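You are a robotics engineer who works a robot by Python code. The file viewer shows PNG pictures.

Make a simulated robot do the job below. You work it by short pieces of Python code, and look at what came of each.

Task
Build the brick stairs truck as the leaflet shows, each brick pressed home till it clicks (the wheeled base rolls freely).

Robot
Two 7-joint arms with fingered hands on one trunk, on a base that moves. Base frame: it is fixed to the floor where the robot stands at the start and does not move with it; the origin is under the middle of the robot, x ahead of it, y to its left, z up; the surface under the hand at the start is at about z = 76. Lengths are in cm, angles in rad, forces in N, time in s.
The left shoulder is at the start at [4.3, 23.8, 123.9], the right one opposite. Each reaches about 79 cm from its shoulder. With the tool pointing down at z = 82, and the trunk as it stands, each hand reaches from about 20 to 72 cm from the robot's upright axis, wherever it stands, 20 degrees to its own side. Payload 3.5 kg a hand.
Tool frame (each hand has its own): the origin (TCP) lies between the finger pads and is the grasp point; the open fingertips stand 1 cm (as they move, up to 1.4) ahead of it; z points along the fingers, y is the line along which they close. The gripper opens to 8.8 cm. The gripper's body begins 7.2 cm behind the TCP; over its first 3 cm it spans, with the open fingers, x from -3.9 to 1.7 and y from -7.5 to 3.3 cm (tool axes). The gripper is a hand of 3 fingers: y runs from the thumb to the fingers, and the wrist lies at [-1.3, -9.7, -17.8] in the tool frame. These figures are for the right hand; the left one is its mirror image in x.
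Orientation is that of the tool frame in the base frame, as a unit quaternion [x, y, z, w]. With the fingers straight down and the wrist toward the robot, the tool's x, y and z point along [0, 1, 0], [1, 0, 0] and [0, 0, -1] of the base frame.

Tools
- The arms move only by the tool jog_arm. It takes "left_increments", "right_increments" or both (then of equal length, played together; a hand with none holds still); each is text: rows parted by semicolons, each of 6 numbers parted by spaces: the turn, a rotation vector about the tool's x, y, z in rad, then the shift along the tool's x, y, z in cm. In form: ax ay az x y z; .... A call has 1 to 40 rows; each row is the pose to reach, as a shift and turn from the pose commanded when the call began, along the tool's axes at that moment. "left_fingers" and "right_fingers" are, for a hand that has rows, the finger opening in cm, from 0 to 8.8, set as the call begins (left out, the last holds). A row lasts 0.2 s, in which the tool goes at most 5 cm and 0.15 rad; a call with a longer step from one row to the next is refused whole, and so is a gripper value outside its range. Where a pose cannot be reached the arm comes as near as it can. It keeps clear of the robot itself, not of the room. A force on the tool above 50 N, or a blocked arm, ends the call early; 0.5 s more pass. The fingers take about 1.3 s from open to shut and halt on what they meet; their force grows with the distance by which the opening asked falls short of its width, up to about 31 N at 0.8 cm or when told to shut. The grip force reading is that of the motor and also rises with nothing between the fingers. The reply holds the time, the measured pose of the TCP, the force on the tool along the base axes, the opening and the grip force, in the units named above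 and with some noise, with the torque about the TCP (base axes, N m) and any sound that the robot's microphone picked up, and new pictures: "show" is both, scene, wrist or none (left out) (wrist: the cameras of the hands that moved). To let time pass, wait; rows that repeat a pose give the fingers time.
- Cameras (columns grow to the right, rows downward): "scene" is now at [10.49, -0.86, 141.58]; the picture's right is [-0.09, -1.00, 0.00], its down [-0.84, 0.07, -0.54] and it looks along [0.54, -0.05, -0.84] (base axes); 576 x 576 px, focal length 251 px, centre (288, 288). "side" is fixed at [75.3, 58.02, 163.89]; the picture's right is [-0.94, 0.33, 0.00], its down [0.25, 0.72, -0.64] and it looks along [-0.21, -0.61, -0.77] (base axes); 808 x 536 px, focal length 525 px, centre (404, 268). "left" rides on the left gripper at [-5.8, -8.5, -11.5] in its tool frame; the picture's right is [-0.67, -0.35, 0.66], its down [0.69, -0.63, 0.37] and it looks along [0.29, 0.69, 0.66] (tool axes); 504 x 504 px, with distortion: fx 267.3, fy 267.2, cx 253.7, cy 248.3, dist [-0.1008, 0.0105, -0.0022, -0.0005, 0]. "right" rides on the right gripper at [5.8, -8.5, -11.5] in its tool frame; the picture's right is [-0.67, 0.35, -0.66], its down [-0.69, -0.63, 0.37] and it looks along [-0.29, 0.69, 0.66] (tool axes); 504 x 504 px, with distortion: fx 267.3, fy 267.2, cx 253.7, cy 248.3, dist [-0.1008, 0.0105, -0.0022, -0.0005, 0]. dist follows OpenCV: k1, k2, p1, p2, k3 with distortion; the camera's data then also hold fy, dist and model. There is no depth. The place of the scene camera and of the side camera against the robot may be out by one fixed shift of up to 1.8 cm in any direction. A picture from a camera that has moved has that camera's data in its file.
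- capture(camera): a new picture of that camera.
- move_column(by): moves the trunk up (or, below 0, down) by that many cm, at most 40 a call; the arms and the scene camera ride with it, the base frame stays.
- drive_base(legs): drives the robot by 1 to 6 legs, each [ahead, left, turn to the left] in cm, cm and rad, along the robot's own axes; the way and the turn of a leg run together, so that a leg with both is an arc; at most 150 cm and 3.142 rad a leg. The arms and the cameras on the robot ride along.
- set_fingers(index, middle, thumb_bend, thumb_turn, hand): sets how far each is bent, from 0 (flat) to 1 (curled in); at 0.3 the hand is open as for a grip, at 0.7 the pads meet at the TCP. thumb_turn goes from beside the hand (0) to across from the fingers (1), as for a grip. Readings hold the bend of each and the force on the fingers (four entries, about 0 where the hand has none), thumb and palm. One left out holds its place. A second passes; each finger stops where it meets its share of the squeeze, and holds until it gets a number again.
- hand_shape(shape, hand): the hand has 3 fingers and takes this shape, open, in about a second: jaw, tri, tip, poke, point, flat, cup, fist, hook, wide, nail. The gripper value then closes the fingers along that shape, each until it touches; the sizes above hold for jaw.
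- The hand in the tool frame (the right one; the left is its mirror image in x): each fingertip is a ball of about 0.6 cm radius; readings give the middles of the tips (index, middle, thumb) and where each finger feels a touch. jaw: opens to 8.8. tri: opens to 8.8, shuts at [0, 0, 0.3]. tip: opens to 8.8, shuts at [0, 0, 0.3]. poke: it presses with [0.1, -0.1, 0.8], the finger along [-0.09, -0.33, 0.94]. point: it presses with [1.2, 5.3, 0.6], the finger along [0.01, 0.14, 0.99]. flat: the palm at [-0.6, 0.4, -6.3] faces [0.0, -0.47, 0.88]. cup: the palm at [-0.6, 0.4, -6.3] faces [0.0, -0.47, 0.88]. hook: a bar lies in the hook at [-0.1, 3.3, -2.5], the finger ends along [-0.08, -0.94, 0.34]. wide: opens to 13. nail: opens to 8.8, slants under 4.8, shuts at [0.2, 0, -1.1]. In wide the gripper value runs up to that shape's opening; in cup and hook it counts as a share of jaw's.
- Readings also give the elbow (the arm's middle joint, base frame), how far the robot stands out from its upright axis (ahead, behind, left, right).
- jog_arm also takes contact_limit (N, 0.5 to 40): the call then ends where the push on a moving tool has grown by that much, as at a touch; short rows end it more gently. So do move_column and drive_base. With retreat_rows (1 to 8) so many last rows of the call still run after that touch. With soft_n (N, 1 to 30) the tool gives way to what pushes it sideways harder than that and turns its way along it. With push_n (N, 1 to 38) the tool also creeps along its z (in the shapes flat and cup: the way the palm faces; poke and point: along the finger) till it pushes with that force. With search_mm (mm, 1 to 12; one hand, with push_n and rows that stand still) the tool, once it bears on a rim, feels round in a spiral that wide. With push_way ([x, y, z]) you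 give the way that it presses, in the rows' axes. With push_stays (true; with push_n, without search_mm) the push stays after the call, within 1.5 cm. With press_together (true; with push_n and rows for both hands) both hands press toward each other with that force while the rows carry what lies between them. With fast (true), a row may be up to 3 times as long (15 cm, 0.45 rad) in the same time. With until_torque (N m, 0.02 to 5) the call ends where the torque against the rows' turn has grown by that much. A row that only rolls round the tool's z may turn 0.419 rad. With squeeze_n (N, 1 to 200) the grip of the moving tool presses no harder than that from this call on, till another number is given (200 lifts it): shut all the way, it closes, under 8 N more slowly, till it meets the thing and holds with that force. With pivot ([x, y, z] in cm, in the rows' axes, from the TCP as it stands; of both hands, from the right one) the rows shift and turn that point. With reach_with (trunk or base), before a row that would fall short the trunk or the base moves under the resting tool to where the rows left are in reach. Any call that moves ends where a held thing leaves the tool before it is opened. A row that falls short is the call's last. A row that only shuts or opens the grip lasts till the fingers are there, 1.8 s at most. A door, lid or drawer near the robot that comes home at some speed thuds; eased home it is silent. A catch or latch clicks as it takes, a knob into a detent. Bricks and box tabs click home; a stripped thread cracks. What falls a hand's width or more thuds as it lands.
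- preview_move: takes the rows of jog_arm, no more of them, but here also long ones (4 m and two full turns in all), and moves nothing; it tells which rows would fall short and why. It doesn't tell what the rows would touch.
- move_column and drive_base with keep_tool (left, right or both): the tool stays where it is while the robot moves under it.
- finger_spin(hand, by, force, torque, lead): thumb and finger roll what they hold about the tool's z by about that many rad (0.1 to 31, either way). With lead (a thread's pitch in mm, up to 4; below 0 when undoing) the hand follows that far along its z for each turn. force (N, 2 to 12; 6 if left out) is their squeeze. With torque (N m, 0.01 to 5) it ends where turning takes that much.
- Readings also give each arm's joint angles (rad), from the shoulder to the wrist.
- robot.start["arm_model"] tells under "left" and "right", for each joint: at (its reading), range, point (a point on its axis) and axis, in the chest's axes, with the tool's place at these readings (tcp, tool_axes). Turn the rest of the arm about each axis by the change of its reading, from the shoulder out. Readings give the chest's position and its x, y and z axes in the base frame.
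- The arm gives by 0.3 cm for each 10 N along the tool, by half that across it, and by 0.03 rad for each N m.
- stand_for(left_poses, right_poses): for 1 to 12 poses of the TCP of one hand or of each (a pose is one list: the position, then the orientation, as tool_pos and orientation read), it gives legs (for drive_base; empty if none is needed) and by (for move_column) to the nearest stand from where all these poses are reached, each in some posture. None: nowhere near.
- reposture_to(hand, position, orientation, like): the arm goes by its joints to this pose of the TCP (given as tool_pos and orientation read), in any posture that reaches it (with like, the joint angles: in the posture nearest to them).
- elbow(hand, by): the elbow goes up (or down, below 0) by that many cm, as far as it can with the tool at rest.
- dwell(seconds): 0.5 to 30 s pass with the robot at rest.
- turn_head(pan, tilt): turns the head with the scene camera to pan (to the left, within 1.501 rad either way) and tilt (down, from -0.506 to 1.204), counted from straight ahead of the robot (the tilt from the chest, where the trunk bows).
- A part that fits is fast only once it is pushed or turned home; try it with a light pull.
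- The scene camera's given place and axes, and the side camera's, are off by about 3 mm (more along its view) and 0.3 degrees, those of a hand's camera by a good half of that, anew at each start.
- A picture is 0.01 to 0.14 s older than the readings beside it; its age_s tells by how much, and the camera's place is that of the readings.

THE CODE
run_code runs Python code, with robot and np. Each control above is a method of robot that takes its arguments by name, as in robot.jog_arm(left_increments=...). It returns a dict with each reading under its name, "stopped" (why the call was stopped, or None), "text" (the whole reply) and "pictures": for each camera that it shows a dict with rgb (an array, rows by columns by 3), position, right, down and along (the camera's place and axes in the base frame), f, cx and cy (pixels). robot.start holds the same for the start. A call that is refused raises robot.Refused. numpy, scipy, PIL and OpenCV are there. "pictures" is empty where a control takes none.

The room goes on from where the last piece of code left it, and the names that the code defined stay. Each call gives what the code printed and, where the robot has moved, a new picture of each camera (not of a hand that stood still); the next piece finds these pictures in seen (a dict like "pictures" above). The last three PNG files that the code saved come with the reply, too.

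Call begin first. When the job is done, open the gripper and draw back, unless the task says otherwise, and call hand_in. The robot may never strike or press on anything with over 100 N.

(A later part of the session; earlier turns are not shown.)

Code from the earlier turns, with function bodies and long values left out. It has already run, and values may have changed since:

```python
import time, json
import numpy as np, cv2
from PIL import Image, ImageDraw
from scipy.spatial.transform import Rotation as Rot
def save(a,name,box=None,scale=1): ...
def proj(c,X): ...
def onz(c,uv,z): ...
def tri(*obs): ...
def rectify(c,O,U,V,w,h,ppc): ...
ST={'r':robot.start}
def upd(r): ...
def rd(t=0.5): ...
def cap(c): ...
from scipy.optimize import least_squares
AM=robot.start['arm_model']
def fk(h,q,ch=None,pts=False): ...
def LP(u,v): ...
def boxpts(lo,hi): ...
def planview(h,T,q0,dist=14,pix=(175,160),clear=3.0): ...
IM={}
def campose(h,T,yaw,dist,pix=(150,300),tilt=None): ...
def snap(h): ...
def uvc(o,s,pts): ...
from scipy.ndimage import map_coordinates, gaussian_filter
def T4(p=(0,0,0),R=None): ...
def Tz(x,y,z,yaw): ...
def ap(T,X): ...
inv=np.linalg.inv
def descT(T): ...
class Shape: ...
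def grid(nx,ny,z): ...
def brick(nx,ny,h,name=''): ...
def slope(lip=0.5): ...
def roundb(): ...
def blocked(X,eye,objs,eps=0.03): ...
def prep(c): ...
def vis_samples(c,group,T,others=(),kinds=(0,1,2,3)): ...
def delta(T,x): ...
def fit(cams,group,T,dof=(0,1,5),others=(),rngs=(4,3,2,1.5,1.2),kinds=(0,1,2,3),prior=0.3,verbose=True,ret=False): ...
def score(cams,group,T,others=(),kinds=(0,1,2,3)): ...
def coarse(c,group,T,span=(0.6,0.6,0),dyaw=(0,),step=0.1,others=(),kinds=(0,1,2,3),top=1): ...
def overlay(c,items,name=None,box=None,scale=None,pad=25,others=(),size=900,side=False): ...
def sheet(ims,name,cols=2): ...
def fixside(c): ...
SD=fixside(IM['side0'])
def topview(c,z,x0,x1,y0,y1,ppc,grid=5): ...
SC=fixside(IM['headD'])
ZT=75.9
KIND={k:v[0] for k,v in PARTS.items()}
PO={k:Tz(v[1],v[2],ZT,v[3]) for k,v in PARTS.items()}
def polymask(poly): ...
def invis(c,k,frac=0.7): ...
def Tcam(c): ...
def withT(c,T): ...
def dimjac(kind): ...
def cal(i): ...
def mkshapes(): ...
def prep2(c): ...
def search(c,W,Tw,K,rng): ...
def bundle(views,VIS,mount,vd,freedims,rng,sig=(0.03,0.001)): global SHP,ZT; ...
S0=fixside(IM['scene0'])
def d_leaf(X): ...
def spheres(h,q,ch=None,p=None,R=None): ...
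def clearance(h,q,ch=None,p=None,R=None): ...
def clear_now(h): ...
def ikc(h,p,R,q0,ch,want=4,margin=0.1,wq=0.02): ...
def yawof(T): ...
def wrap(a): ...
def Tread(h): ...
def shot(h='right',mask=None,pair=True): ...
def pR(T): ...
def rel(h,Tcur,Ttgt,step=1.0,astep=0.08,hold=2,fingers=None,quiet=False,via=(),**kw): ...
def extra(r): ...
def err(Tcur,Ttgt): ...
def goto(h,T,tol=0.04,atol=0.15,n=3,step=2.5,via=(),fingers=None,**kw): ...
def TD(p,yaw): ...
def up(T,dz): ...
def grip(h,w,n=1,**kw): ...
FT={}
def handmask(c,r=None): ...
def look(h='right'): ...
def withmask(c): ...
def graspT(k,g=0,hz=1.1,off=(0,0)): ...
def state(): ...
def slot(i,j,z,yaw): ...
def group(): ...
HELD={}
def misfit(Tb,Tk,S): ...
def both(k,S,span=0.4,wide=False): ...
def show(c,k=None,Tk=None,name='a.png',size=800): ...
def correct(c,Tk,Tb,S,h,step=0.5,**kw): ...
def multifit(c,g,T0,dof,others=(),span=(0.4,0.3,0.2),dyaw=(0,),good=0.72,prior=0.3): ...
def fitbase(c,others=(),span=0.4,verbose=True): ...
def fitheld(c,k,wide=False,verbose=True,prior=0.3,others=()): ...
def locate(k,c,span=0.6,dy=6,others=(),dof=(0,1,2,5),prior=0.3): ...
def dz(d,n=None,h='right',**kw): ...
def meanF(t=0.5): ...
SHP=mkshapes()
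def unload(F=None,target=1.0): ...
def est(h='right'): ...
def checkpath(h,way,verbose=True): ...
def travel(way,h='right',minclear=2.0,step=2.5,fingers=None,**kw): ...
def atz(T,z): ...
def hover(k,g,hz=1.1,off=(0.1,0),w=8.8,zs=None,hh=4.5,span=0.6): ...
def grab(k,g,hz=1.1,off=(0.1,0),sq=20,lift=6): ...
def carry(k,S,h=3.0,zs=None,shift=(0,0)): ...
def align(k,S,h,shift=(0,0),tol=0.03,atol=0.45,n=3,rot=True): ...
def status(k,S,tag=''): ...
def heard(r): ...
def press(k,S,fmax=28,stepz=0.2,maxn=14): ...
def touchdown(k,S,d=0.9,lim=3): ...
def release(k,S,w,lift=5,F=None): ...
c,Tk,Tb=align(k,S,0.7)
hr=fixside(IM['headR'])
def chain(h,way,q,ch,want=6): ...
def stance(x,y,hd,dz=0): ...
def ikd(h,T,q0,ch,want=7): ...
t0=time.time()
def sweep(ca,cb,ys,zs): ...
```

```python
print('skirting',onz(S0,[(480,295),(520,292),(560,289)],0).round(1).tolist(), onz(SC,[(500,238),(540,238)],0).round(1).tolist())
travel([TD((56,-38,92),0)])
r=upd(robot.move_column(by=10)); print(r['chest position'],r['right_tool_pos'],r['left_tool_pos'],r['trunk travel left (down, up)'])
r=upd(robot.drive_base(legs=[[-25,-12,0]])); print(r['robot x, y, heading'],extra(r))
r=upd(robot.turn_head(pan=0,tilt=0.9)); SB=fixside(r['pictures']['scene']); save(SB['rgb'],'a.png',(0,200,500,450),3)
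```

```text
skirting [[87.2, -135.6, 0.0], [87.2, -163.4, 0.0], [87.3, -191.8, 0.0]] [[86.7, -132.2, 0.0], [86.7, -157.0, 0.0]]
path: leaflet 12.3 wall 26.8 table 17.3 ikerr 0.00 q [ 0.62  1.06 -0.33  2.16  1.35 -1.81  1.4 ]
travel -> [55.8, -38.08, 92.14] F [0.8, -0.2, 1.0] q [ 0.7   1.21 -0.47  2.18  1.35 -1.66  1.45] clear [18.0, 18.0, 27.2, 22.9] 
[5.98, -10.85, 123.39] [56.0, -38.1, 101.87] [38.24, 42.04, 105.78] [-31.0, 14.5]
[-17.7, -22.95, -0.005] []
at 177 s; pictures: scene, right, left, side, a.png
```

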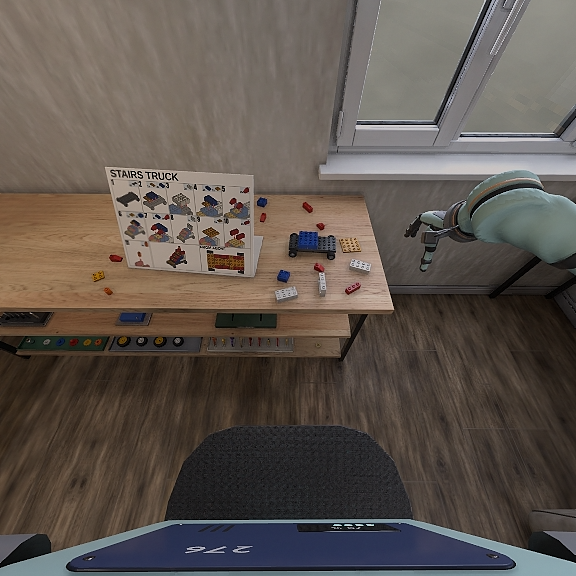

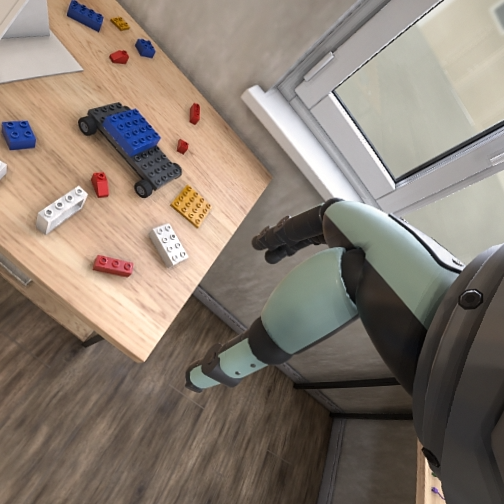

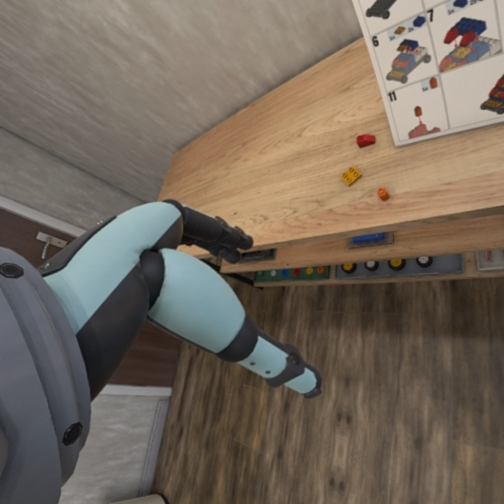

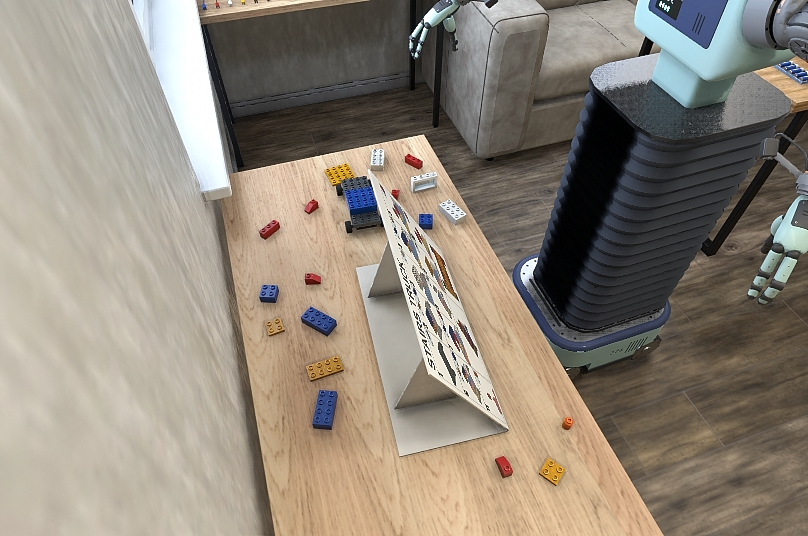

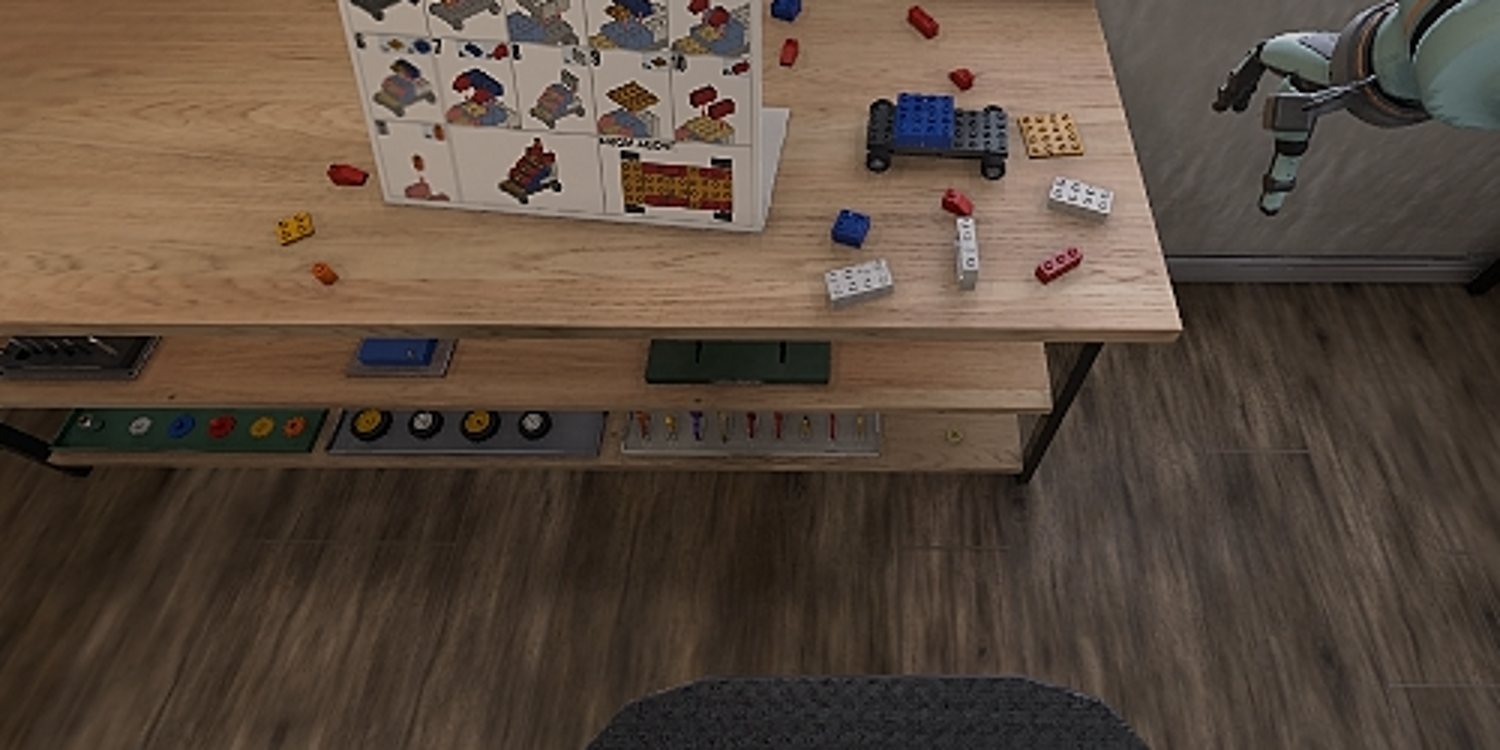

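```python
print('upper',tri((SB,(350.3,336)),(SC,(407,290.5))),'\nlower',tri((SB,(340.5,356.5)),(SC,(385,305.5))),'\nfoot',tri((SB,(341.5,361)),(SC,(382,308.5))),'\ntop',tri((SB,(393.5,309.5)),(SC,(493.5,280.5))))
sd=fixside(seen['side'])
for z in (20,25,30):
    print(z,(onz(sd,[(514,272),(522,258),(535,305),(560,345),(590,345),(665,322),(671,310)],z)[:,:2]-[-17.7,-22.95]).round(1).tolist())
print('sill',tri((SB,(320,168)),(SD,(203,192)),(S0,(368,180))))
print('table back edge',onz(SB,[(20,193),(90,193),(280,194),(364,195)],ZT).round(1).tolist())
save(sd['rgb'],'a.png',(490,230,700,400),4)
```

```text
upper (array([ 41.693, -51.905,  35.052]), [array([ 0.1, -0.2]), array([-0.1,  0.2])]) 
lower (array([ 41.347, -51.89 ,   9.209]), [array([ 0.1, -0.1]), array([-0.1,  0.1])]) 
foot (array([ 42.386, -54.399,  -1.644]), [array([-0.1,  0.1]), array([ 0.1, -0.1])]) 
top (array([ 31.829, -54.857,  76.126]), [array([ 0.1, -0.2]), array([-0.2,  0.2])])
20 [[18.7, -18.1], [13.0, -23.1], [18.6, -2.8], [18.7, 13.7], [9.7, 16.9], [-18.3, 17.3], [-23.3, 14.0]]
25 [[21.4, -14.6], [15.8, -19.4], [21.3, 0.1], [21.3, 16.1], [12.7, 19.1], [-14.4, 19.5], [-19.1, 16.3]]
30 [[24.0, -11.2], [18.7, -15.8], [23.9, 3.0], [24.0, 18.4], [15.6, 21.3], [-10.4, 21.8], [-15.0, 18.6]]
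sill (array([ 89.6  , -36.36 ,  87.295]), [array([ 0.2, -0.8]), array([0.4, 0.7]), array([0. , 0.4])])
table back edge [[89.9, 91.4, 75.8], [89.9, 61.3, 75.8], [88.9, -20.3, 75.8], [88.1, -56.2, 75.8]]
at 177 s; pictures: a.png
```

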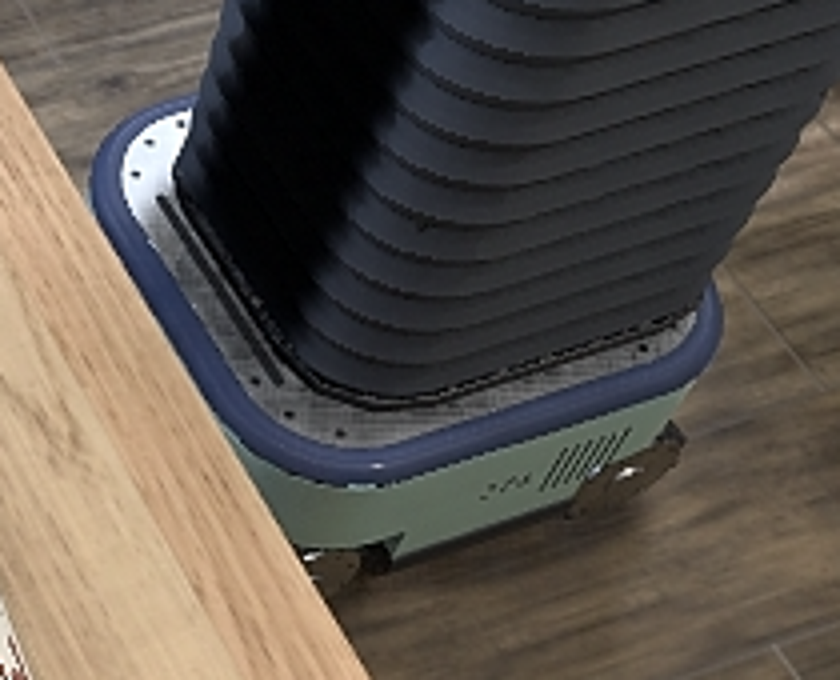

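```python
def rob(): 
    x,y,h=ST['r']['robot x, y, heading']; return Tz(x,y,0,np.degrees(h))
def driveto(x,y,hd,**kw):
    D=inv(rob())@Tz(x,y,0,hd); a=np.radians(yawof(D)); v=D[:2,3]
    if abs(a)>1e-3:
        s,c_=np.sin(a)/a,(1-np.cos(a))/a; v=np.linalg.solve(np.array([[s,-c_],[c_,s]]),v)
    r=upd(robot.drive_base(legs=[[float(v[0]),float(v[1]),float(a)]],**kw)); print('robot',r['robot x, y, heading'],'R',r['right_tool_pos'],'L',r['left_tool_pos'],r['stopped'],extra(r)); return r
travel([rob()@TD((40,34,103),15)],h='left')
travel([rob()@TD((45,-40,110),0)])
driveto(-17.7,-23,90)
r=upd(robot.turn_head(pan=-1.0,tilt=0.85))
```

```text
path: leaflet 29.5 wall 60.7 table 50.0 ikerr 0.00 q [-0.76  2.33  0.47  2.24  1.12 -0.86  1.99]
travel -> [22.37, 10.97, 102.99] F [0.7, -0.2, 1.1] q [-0.69  2.33  0.4   2.26  1.11 -0.85  2.  ] clear [29.6, 16.0, 60.8, 50.0] 
path: leaflet 45.3 wall 53.3 table 50.0 ikerr 0.00 q [ 0.35  1.43 -0.05  1.99  1.66 -1.51  0.99]
travel -> [27.42, -63.29, 109.9] F [0.2, 0.0, -0.2] q [ 0.57  1.74 -0.46  2.01  1.69 -1.14  0.96] clear [55.1, 16.0, 55.6, 50.0] 
robot [-17.76, -23.04, 1.565] R [22.5, 21.92, 109.95] L [-51.64, 17.43, 103.0] None []
at 187 s; pictures: scene, right, left, side
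```

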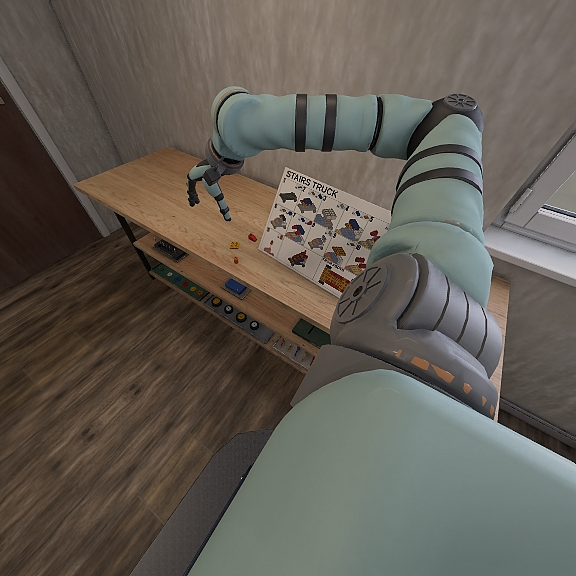

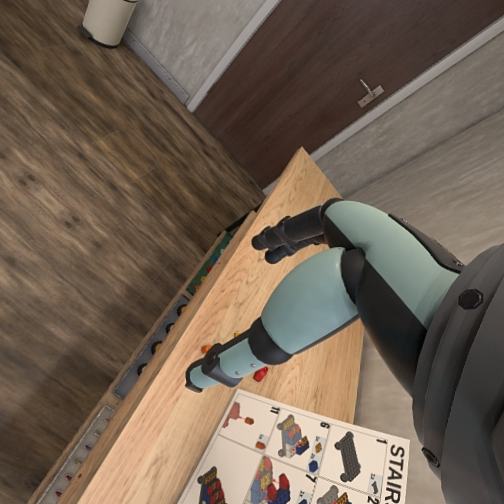

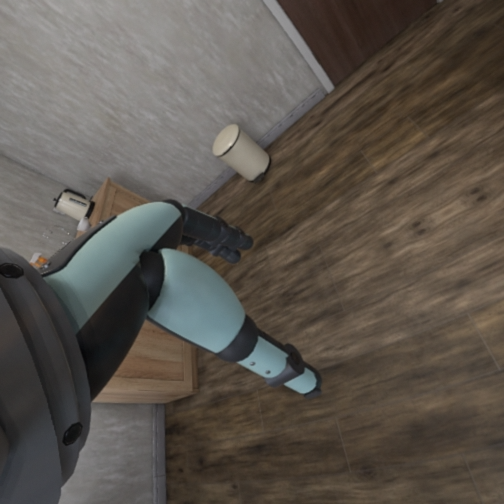

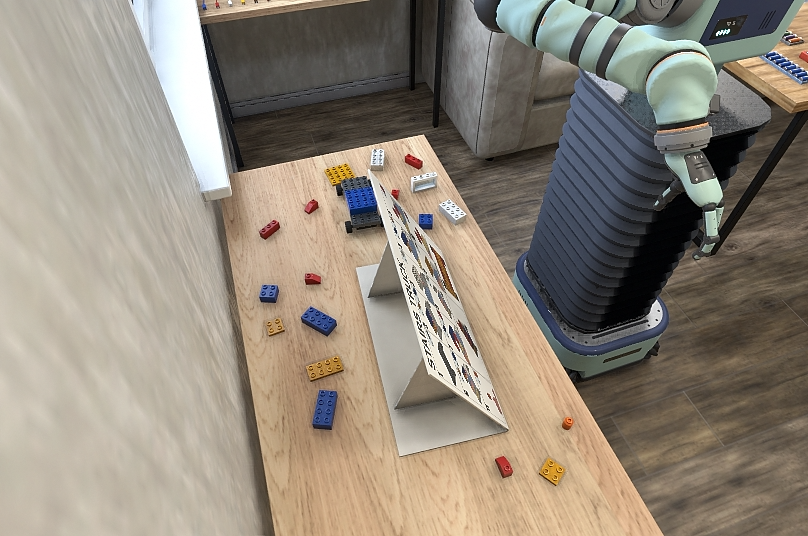

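```python
travel([rob()@TD((32,-58,111),0)])
driveto(4,-50,90)
sd=fixside(cap('side'))
save(sd['rgb'],'a.png',(380,0,700,330),3)
driveto(11.5,-50,90)
print(clear_now('right'))
```

```text
path: leaflet 21.0 wall 41.1 table 42.7 ikerr 0.00 q [ 0.86  2.31 -1.31  1.84  2.61 -0.63 -0.4 ]
travel -> [40.72, 8.83, 111.08] F [0.1, 0.3, -0.7] q [ 0.87  2.31 -1.31  1.84  2.62 -0.63 -0.4 ] clear [20.8, 16.0, 41.1, 43.9] 
robot [3.74, -49.74, 1.577] R [61.94, -17.43, 111.01] L [-30.37, -9.7, 103.05] None []
robot [11.16, -49.84, 1.568] R [70.2, -17.99, 110.78] L [-21.95, -9.64, 103.21] None []
(np.float64(14.9), 16, np.float64(11.5), np.float64(43.5))
at 195 s; pictures: scene, right, left, side, a.png
```

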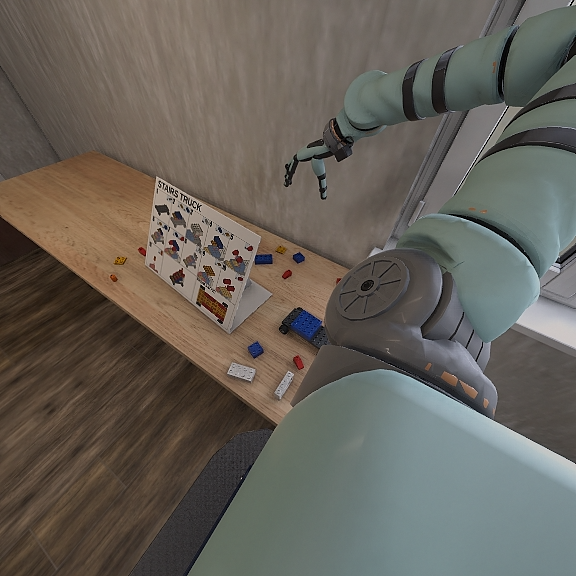

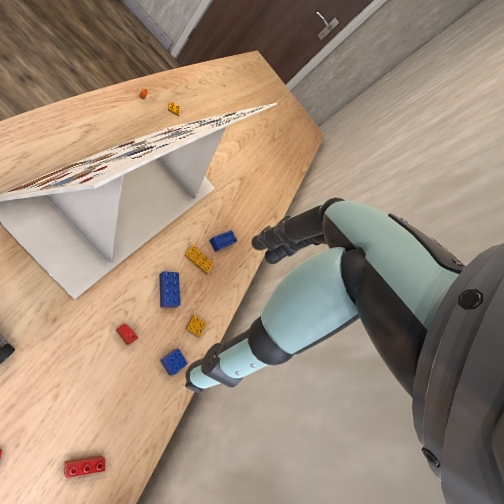

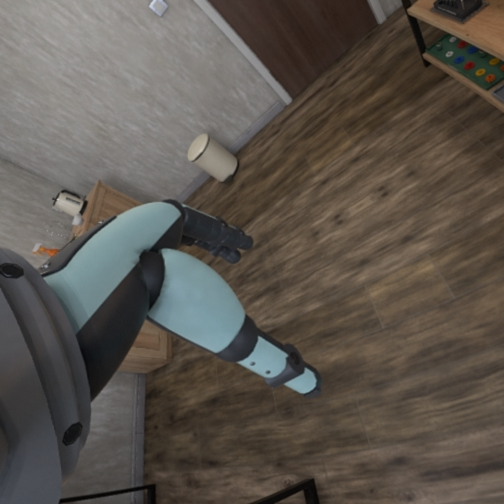

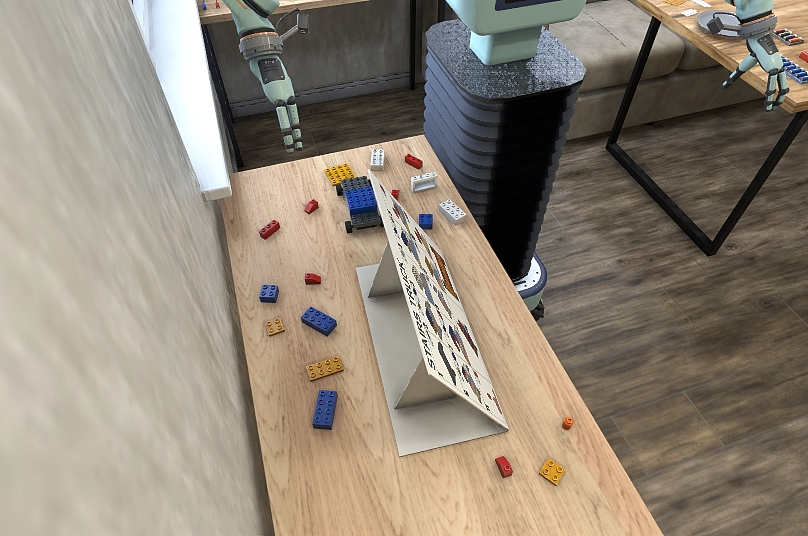

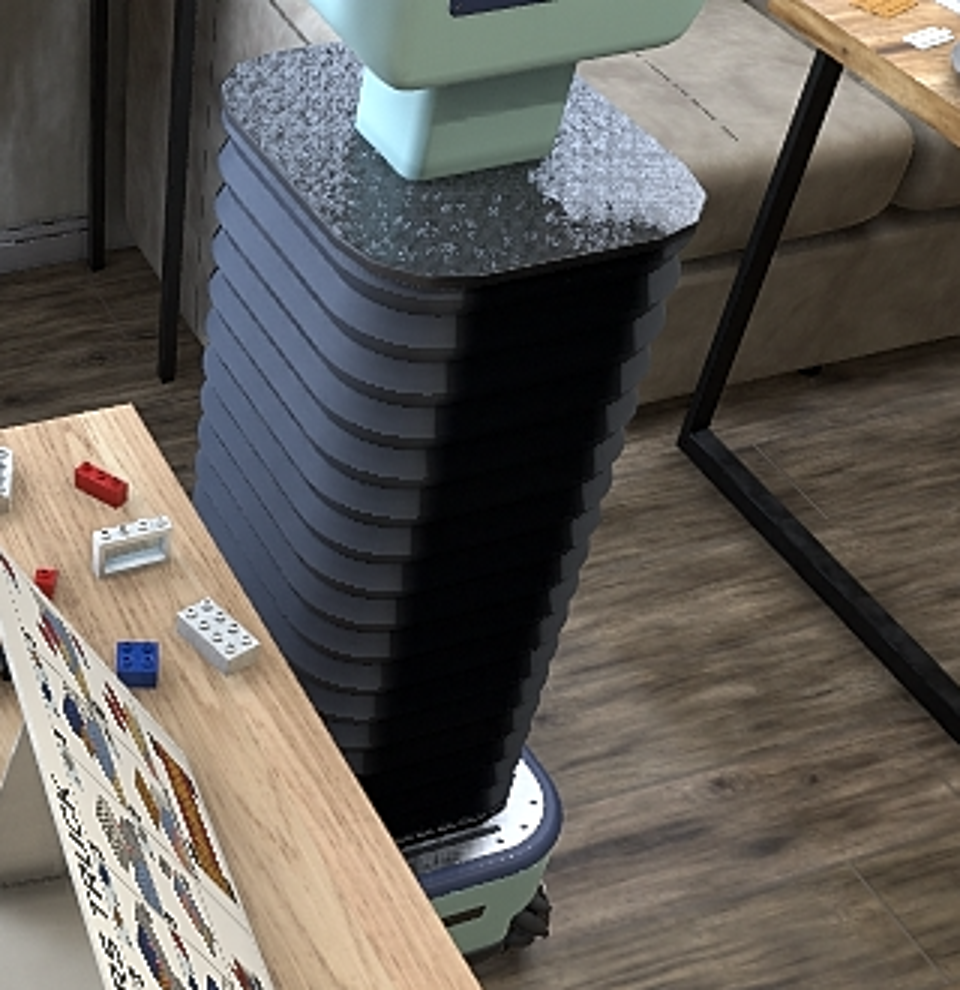

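```python
travel([TD((72,-24,98),85)])
ims=[]
for shape,ws in (('tip',(3.2,1.6,0)),('nail',(4.2,3.2,1.6)),('tri',(3.2,1.6)),('poke',())):
    r=upd(robot.hand_shape(shape=shape,hand='right')); r=rd(0.5); print(shape,'open',r['right_width'],r['right_fingertips'])
    for w in ws:
        grip('right',w,squeeze_n=10); r=rd(0.5); print('   ',w,r['right_width'],r['right_fingertips'],r['right_finger forces'])
        if w==1.6 : c=shot(); FT[(shape,w)]=c
    if shape=='poke': c=shot(); FT[(shape,0)]=c
    im=Image.fromarray(c['rgb']).crop((190,190,370,370)).resize((540,540),Image.BICUBIC); d=ImageDraw.Draw(im); d.text((3,3),shape,fill=(0,0,0))
    for t in c['r']['right_fingertips']:
        X=ap(c['tool'],t); u,v=(proj(c,X)+0.5-[190,190])*3; rr=0.6*267/np.linalg.norm(X-c['position'])*3; d.ellipse((u-rr,v-rr,u+rr,v+rr),outline=(255,0,0))
    ims.append(im)
    if shape in('tip','nail','poke'):
        s=fixside(cap('side')); u,v=proj(s,c['tool'][:3,3]); ims.append(Image.fromarray(s['rgb']).crop((int(u-40),int(v-60),int(u+40),int(v+20))).resize((540,540),Image.BICUBIC))
sheet(ims,'a.png',3)
upd(robot.hand_shape(shape='jaw',hand='right'))
```

```text
path: leaflet 12.5 wall 10.3 table 30.5 ikerr 0.00 q [ 1.12  2.22 -1.92  1.86  2.79 -0.25 -0.94]
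travel -> [71.72, -23.92, 98.28] F [0.2, 0.0, 0.0] q [ 1.22  2.24 -1.99  1.87  2.62 -0.27 -0.79] clear [13.3, 16.0, 10.8, 31.1] 
tip open 8.33 [[0.0, 4.94, 0.18], [-0.74, -0.27, -3.84], [0.06, -5.0, 0.05]]
    3.2 3.22 [[-0.04, 2.18, 0.26], [-0.62, -0.31, -4.02], [0.02, -2.33, 0.32]] [0.0, 0.0, 0.1, 0.1, 0.0, 0.0]
    1.6 1.82 [[0.15, 1.36, 0.33], [-0.74, -0.33, -3.94], [-0.06, -1.42, 0.17]] [0.0, 0.0, 0.1, 0.0, 0.0, 0.0]
    0 0.01 [[0.19, 0.36, 0.43], [-0.66, -0.31, -4.51], [-0.12, -0.3, 0.17]] [0.0, 0.1, 0.0, 0.1, 0.1, 0.1]
nail open 8.8 [[0.04, 4.87, 0.22], [-0.71, -0.26, -4.01], [-0.09, -4.94, 0.04]]
    4.2 4.13 [[0.11, 2.72, -0.91], [-0.76, -0.21, -3.86], [-0.05, -2.74, -1.05]] [0.0, 0.1, 0.0, 0.0, 0.1, 0.1]
    3.2 3.17 [[0.08, 2.28, -1.1], [-0.82, -0.31, -3.94], [0.07, -2.23, -1.22]] [0.1, 0.1, 0.1, 0.0, 0.0, 0.1]
    1.6 1.71 [[0.19, 1.36, -1.13], [-0.67, -0.29, -3.89], [0.19, -1.44, -1.13]] [0.0, 0.0, 0.0, 0.1, 0.1, 0.0]
tri open 8.11 [[0.78, 4.93, 0.27], [-0.71, 4.94, 0.26], [0.01, -5.03, 0.09]]
    3.2 3.18 [[0.69, 2.13, 0.26], [-0.67, 2.22, 0.28], [0.03, -2.23, 0.32]] [0.0, 0.0, 0.0, 0.0, 0.1, 0.1]
    1.6 1.69 [[0.68, 1.45, 0.28], [-0.63, 1.42, 0.29], [0.06, -1.55, 0.18]] [0.0, 0.0, 0.1, 0.0, 0.1, 0.0]
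poke open 0.02 [[0.14, 0.06, 0.27], [-0.84, -0.23, -3.99], [0.48, -0.19, -3.44]]
at 222 s; pictures: scene, right, left, side, a.png
```

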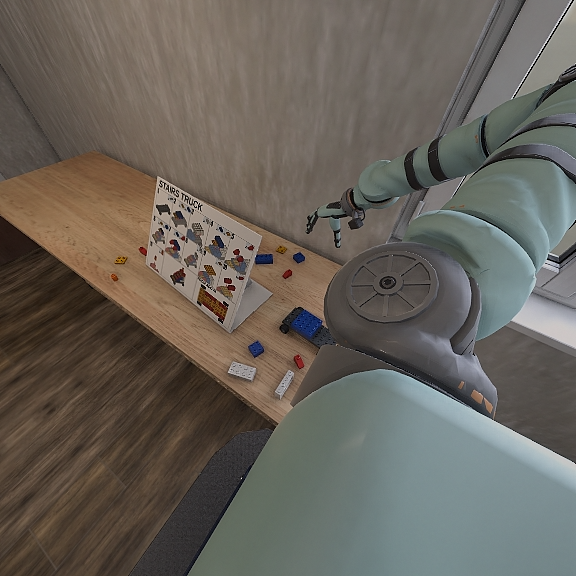

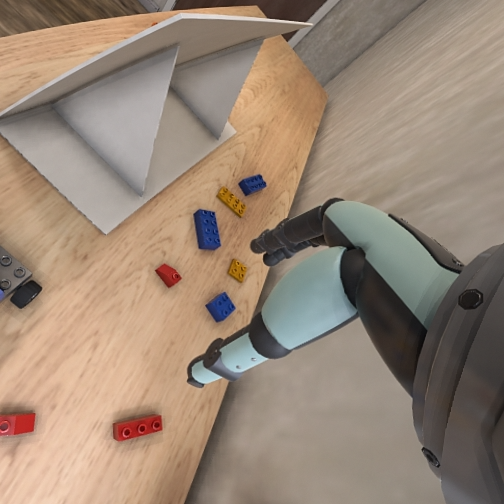

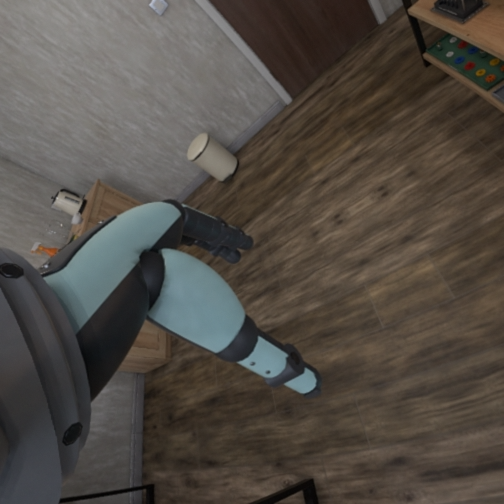

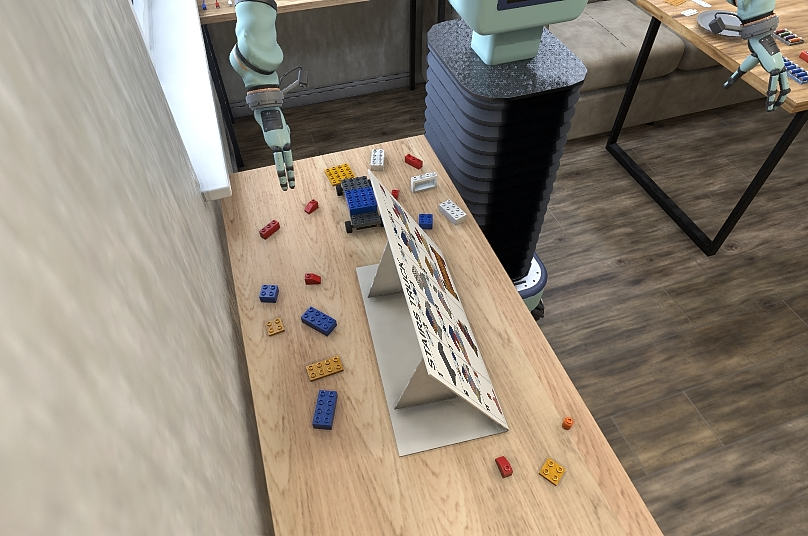

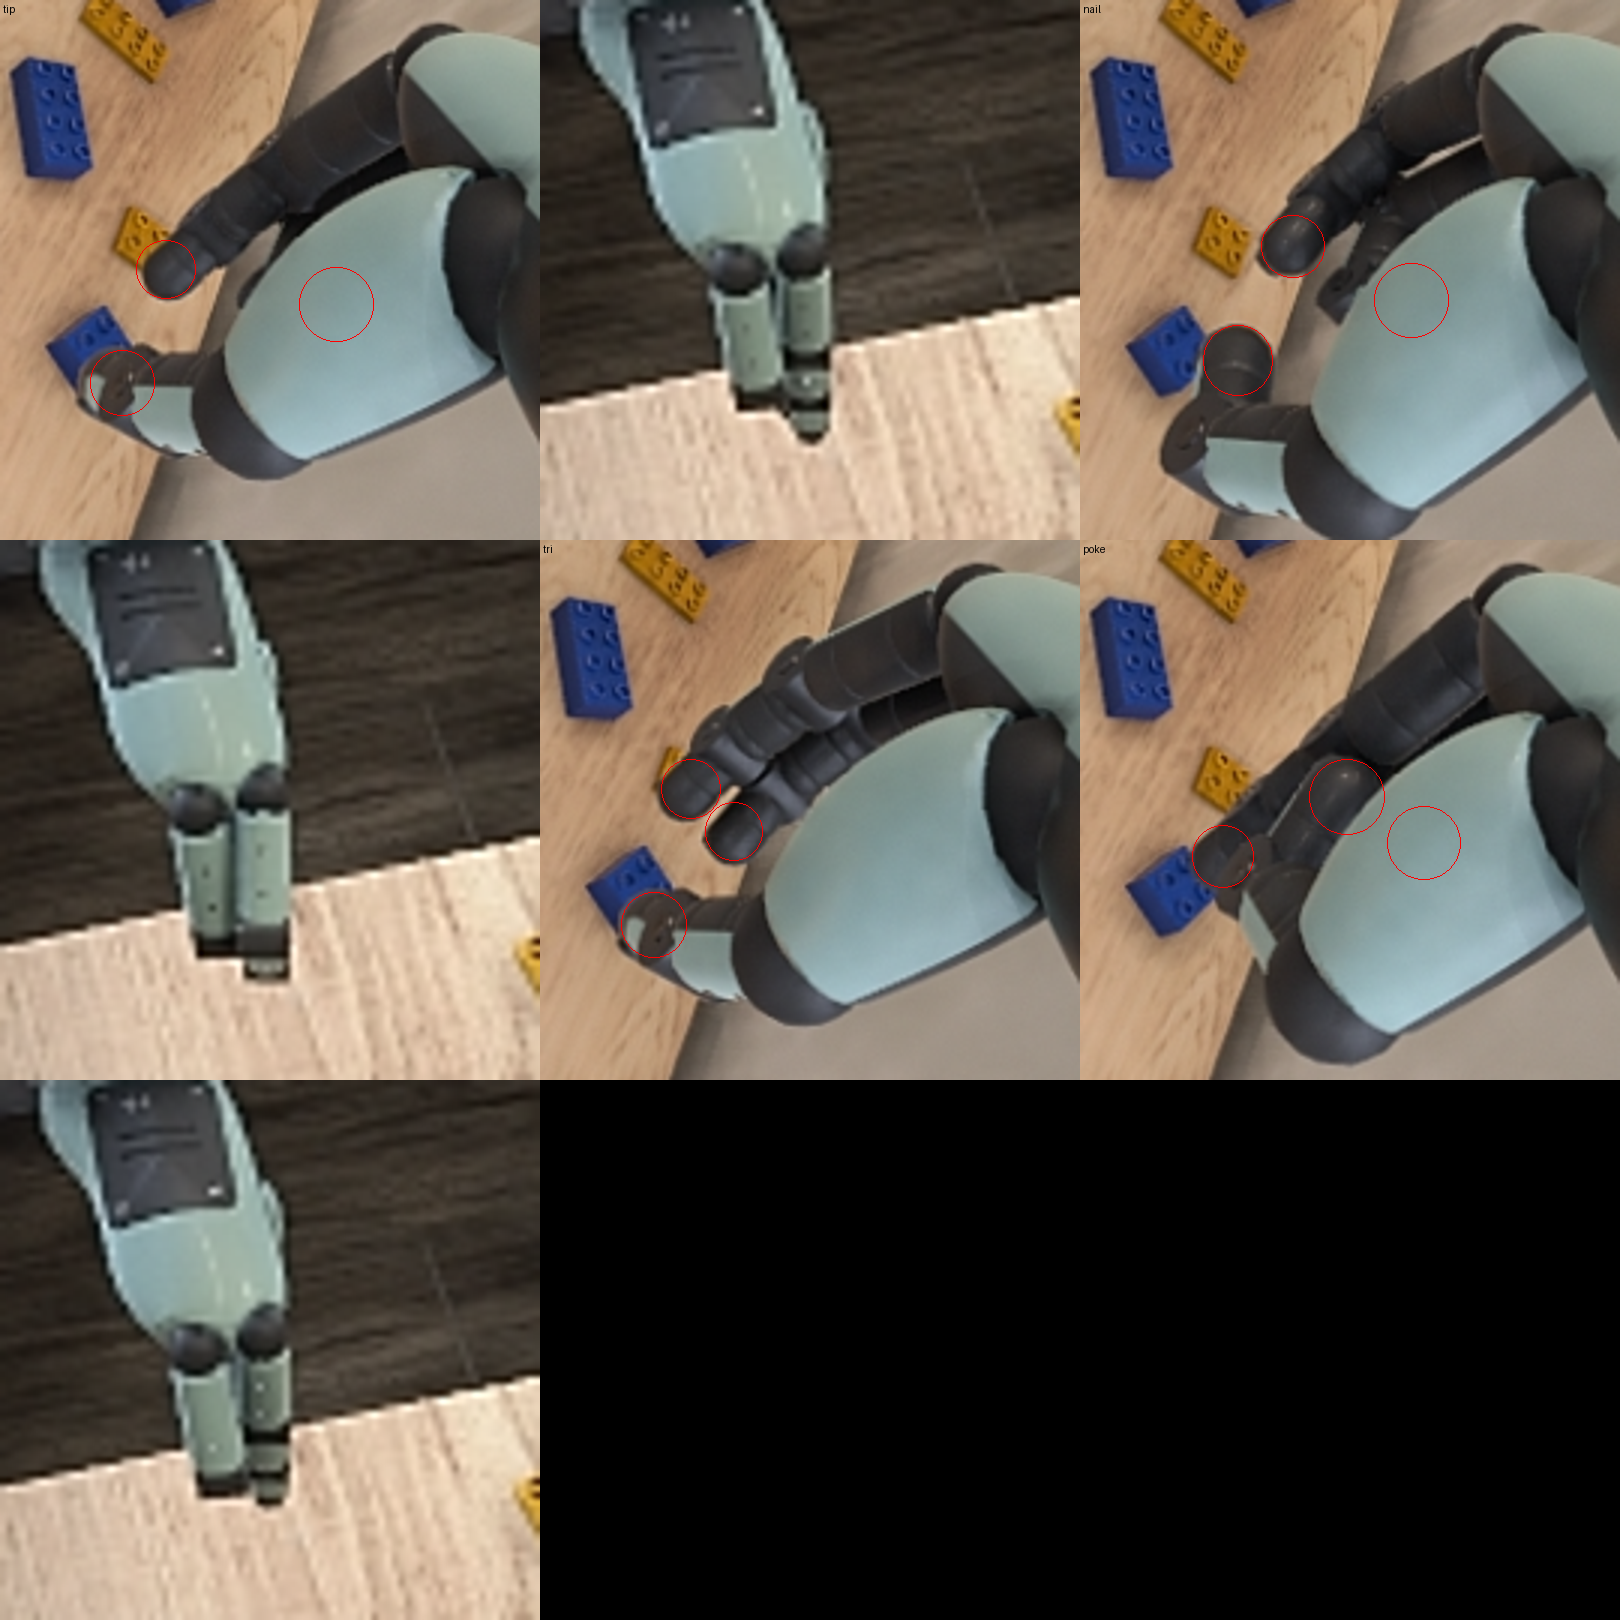

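```python
lib12=r'''
def shape(s,w=None):
    upd(robot.hand_shape(shape=s,hand='right'))
    if w is not None: grip('right',w)
def putdown(k,xy,tyaw,w,zs=None,via=(),lift=6,dotravel=True):
    H=HELD[k]; T=TD((xy[0],xy[1],0),tyaw); Tk=T@H
    yk=yawof(Tk); Tt=Tz(xy[0],xy[1],ZT,yk)@inv(H); T0=est(); zs=zs or max(T0[2,3],Tt[2,3]+5)
    if dotravel: travel([atz(T0,zs)]+list(via)+[atz(Tt,zs),up(Tt,1.2)])
    r=dz(1.8,12,contact_limit=2.5); assert r['stopped'],'no touch'
    F=meanF(); c=look(); Tk=fitheld(c,k); print('   bottom z',Tk[2,3])
    PO[k]=Tz(Tk[0,3],Tk[1,3],ZT,yawof(Tk))
    grip('right',w); dz(-lift,int(lift)); c=look(); locate(k,c,span=0.4,dy=4); overlay(c,[(SHP[KIND[k]],PO[k])],'h.png',size=400,pad=40)
'''
open('lib12.py','w').write(lib12); exec(lib12)
shape('tip',3.6)
driveto(11.3,-46,90)
print(graspT('S1',90,1.5,(-0.2,0))[:3,3],PO['S1'][:3,3],yawof(PO['S1']))
travel([TD((72,-20,88),73)])
c=hover('S1',90,hz=1.5,off=(-0.2,0),w=3.6,zs=87)
overlay(c,[(SHP['slope'],PO['S1'])],'a.png',size=600,pad=12,side=True)
```

```text
robot [11.88, -46.13, 1.568] R [71.83, -19.52, 98.18] L [-22.23, -5.68, 102.8] None []
[ 72.052 -13.884  77.697] [ 71.86  -13.825  75.847] -16.96295137605154
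path: leaflet 11.0 wall 11.4 table 20.5 ikerr 0.00 q [ 1.3   1.94 -2.4   1.78  1.97  0.25 -0.17]
travel -> [72.01, -20.22, 88.01] F [-0.5, 0.3, 1.3] q [ 1.49  1.95 -2.58  1.78  1.99  0.24 -0.2 ] clear [11.2, 18.0, 12.5, 20.8] 
path: leaflet 6.4 wall 12.3 table 14.7 ikerr 0.00 q [ 1.16  1.59 -2.35  1.53  1.97  0.36  0.01]
travel -> [72.07, -13.83, 82.31] F [-0.4, -1.1, 0.0] q [ 1.1   1.64 -2.24  1.56  2.02  0.33 -0.07] clear [8.3, 18.0, 12.2, 15.1] 
S1 p=[ 71.997 -13.691  75.628] yaw=-17.59 pitch=0.00 roll=0.00 q 0.74 moved [ 0.136  0.134 -0.219] -0.63
at 229 s; pictures: scene, right, left, side, h.png, a.png
```

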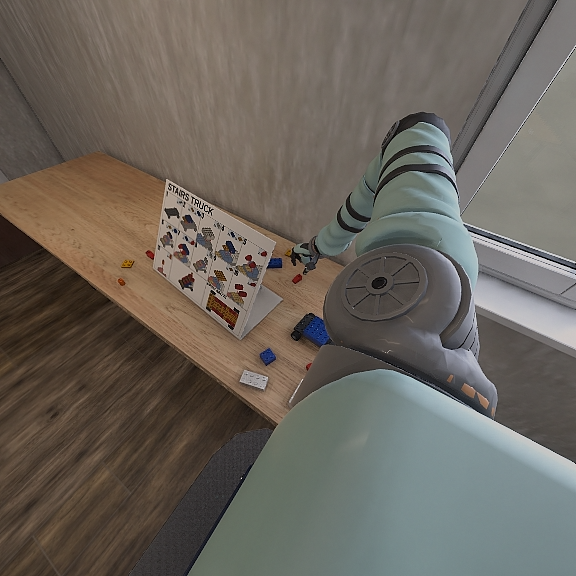

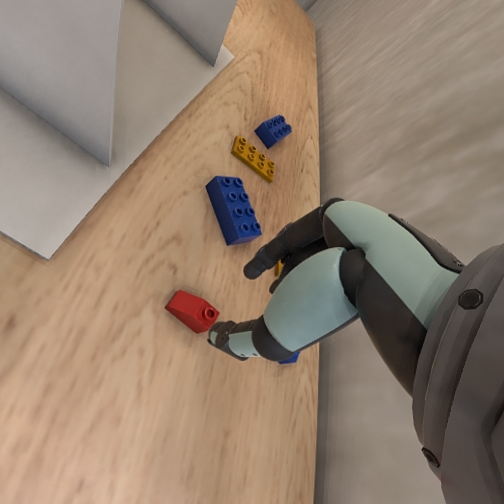

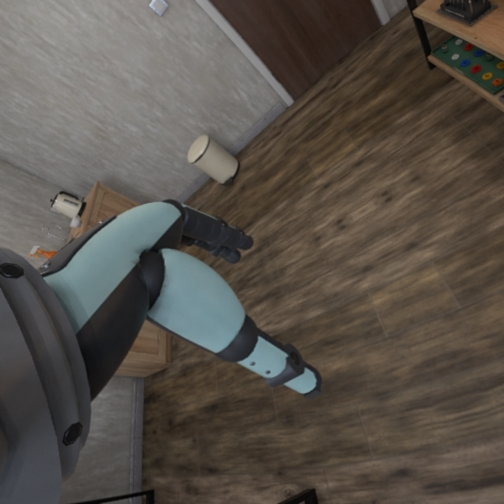

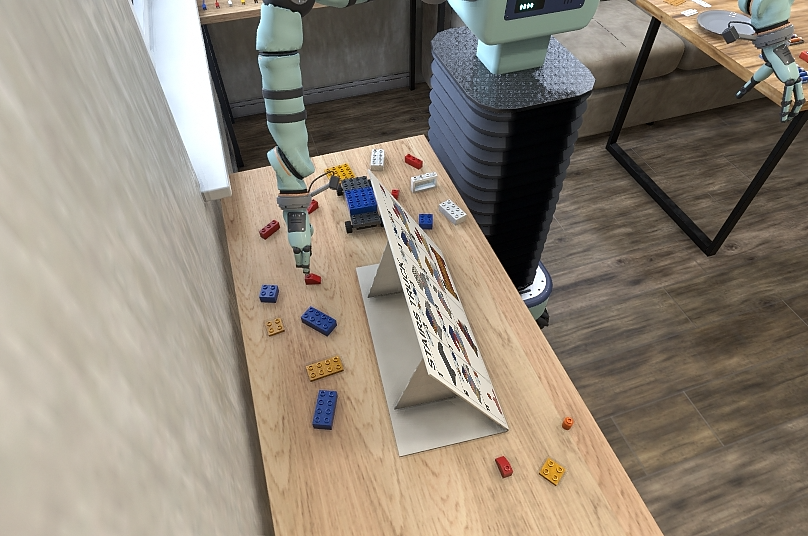

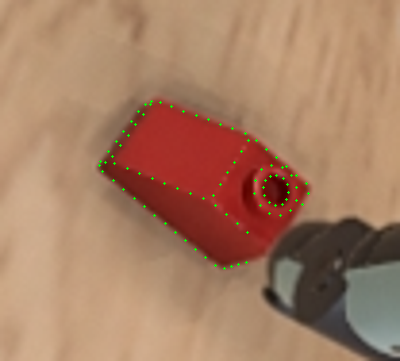

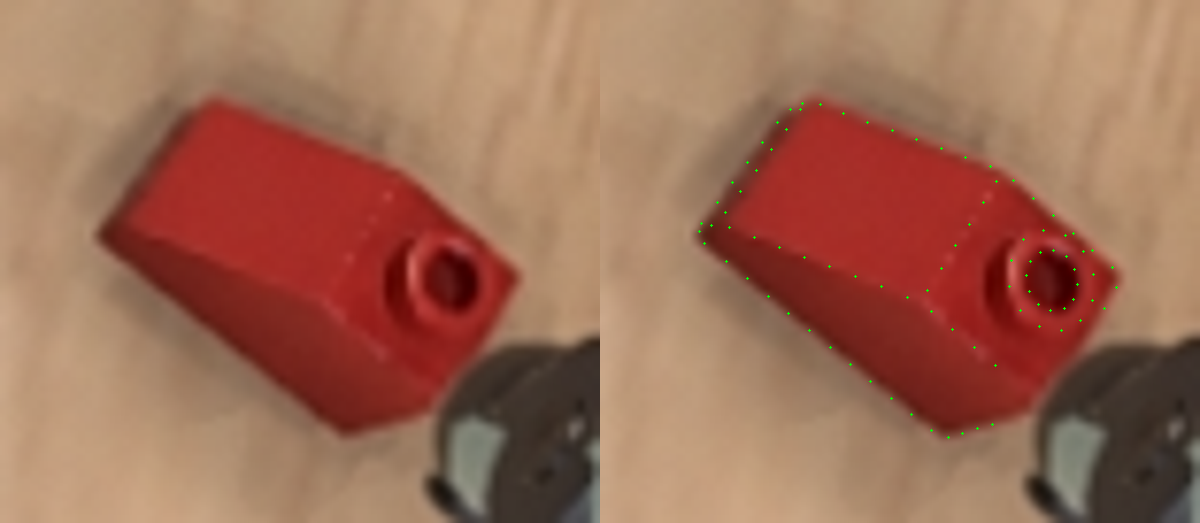

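```python
for lip in (0.5,0.6,0.7,0.8,0.9,1.0):
    sh=slope(lip); qs=[]
    for k_,cs in (('S1',[c]),('S1',[cal(0)]),('S2',[cal(1)]),('S3',[cal(1)]),('S3',[cal(5)]),('S3',[cal(2)])):
        T_,q=multifit(cs,sh,PO[k_],(0,1,2,5),span=(0.2,0.2,0.1),good=0); qs.append(q)
    print(lip,np.round(qs,2),round(np.mean(qs),3))
```

```text
0.5 [0.74 0.76 0.77 0.8  0.69 0.77] 0.755
0.6 [0.77 0.83 0.86 0.87 0.69 0.77] 0.799
0.7 [0.8  0.86 0.87 0.83 0.69 0.76] 0.801
0.8 [0.76 0.8  0.85 0.85 0.67 0.78] 0.783
0.9 [0.68 0.76 0.79 0.76 0.62 0.77] 0.729
1.0 [0.66 0.76 0.75 0.77 0.63 0.75] 0.719
at 229 s; pictures: none, as the robot has not moved
```

```python
SHP['slope']=slope(0.66)
c=grab('S1',90,hz=1.5,off=(-0.2,0),sq=10,lift=4)
print(ST['r']['right_fingertips'],clear_now('right'))
```

```text
S1 p=[ 72.001 -13.7    75.615] yaw=-16.62 pitch=0.00 roll=0.00 q 0.79 moved [ 0.004 -0.008 -0.233] 0.97
S1 p=[ 71.978 -13.671  75.674] yaw=-16.69 pitch=0.00 roll=0.00 q 0.76 moved [-0.023  0.029 -0.173] -0.07
grip 1.42 [8.8, 0.1, 0.0, 0.0, 8.9, 0.0] [[0.06, 0.72, 0.26], None, [0.02, -0.82, 0.22]] [-0.31, 0.26, -0.12]
S1 p=[ 71.988 -13.351  75.76 ] yaw=-15.30 pitch=0.00 roll=0.00 q 0.80 moved [ 0.01   0.32  -0.087] 1.39
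held S1 in tool [0.27  0.164 1.781] up [ 0.009 -0.008 -1.   ] change [-0.012 -0.019  0.03 ] [ 0.34 -0.76 -0.41] q 0.79
[[0.06, 1.14, 0.33], [-0.82, -0.33, -4.85], [0.01, -1.2, 0.13]] (np.float64(8.6), 18, np.float64(12.2), np.float64(14.5))
at 236 s; pictures: scene, right, side, h.png
```

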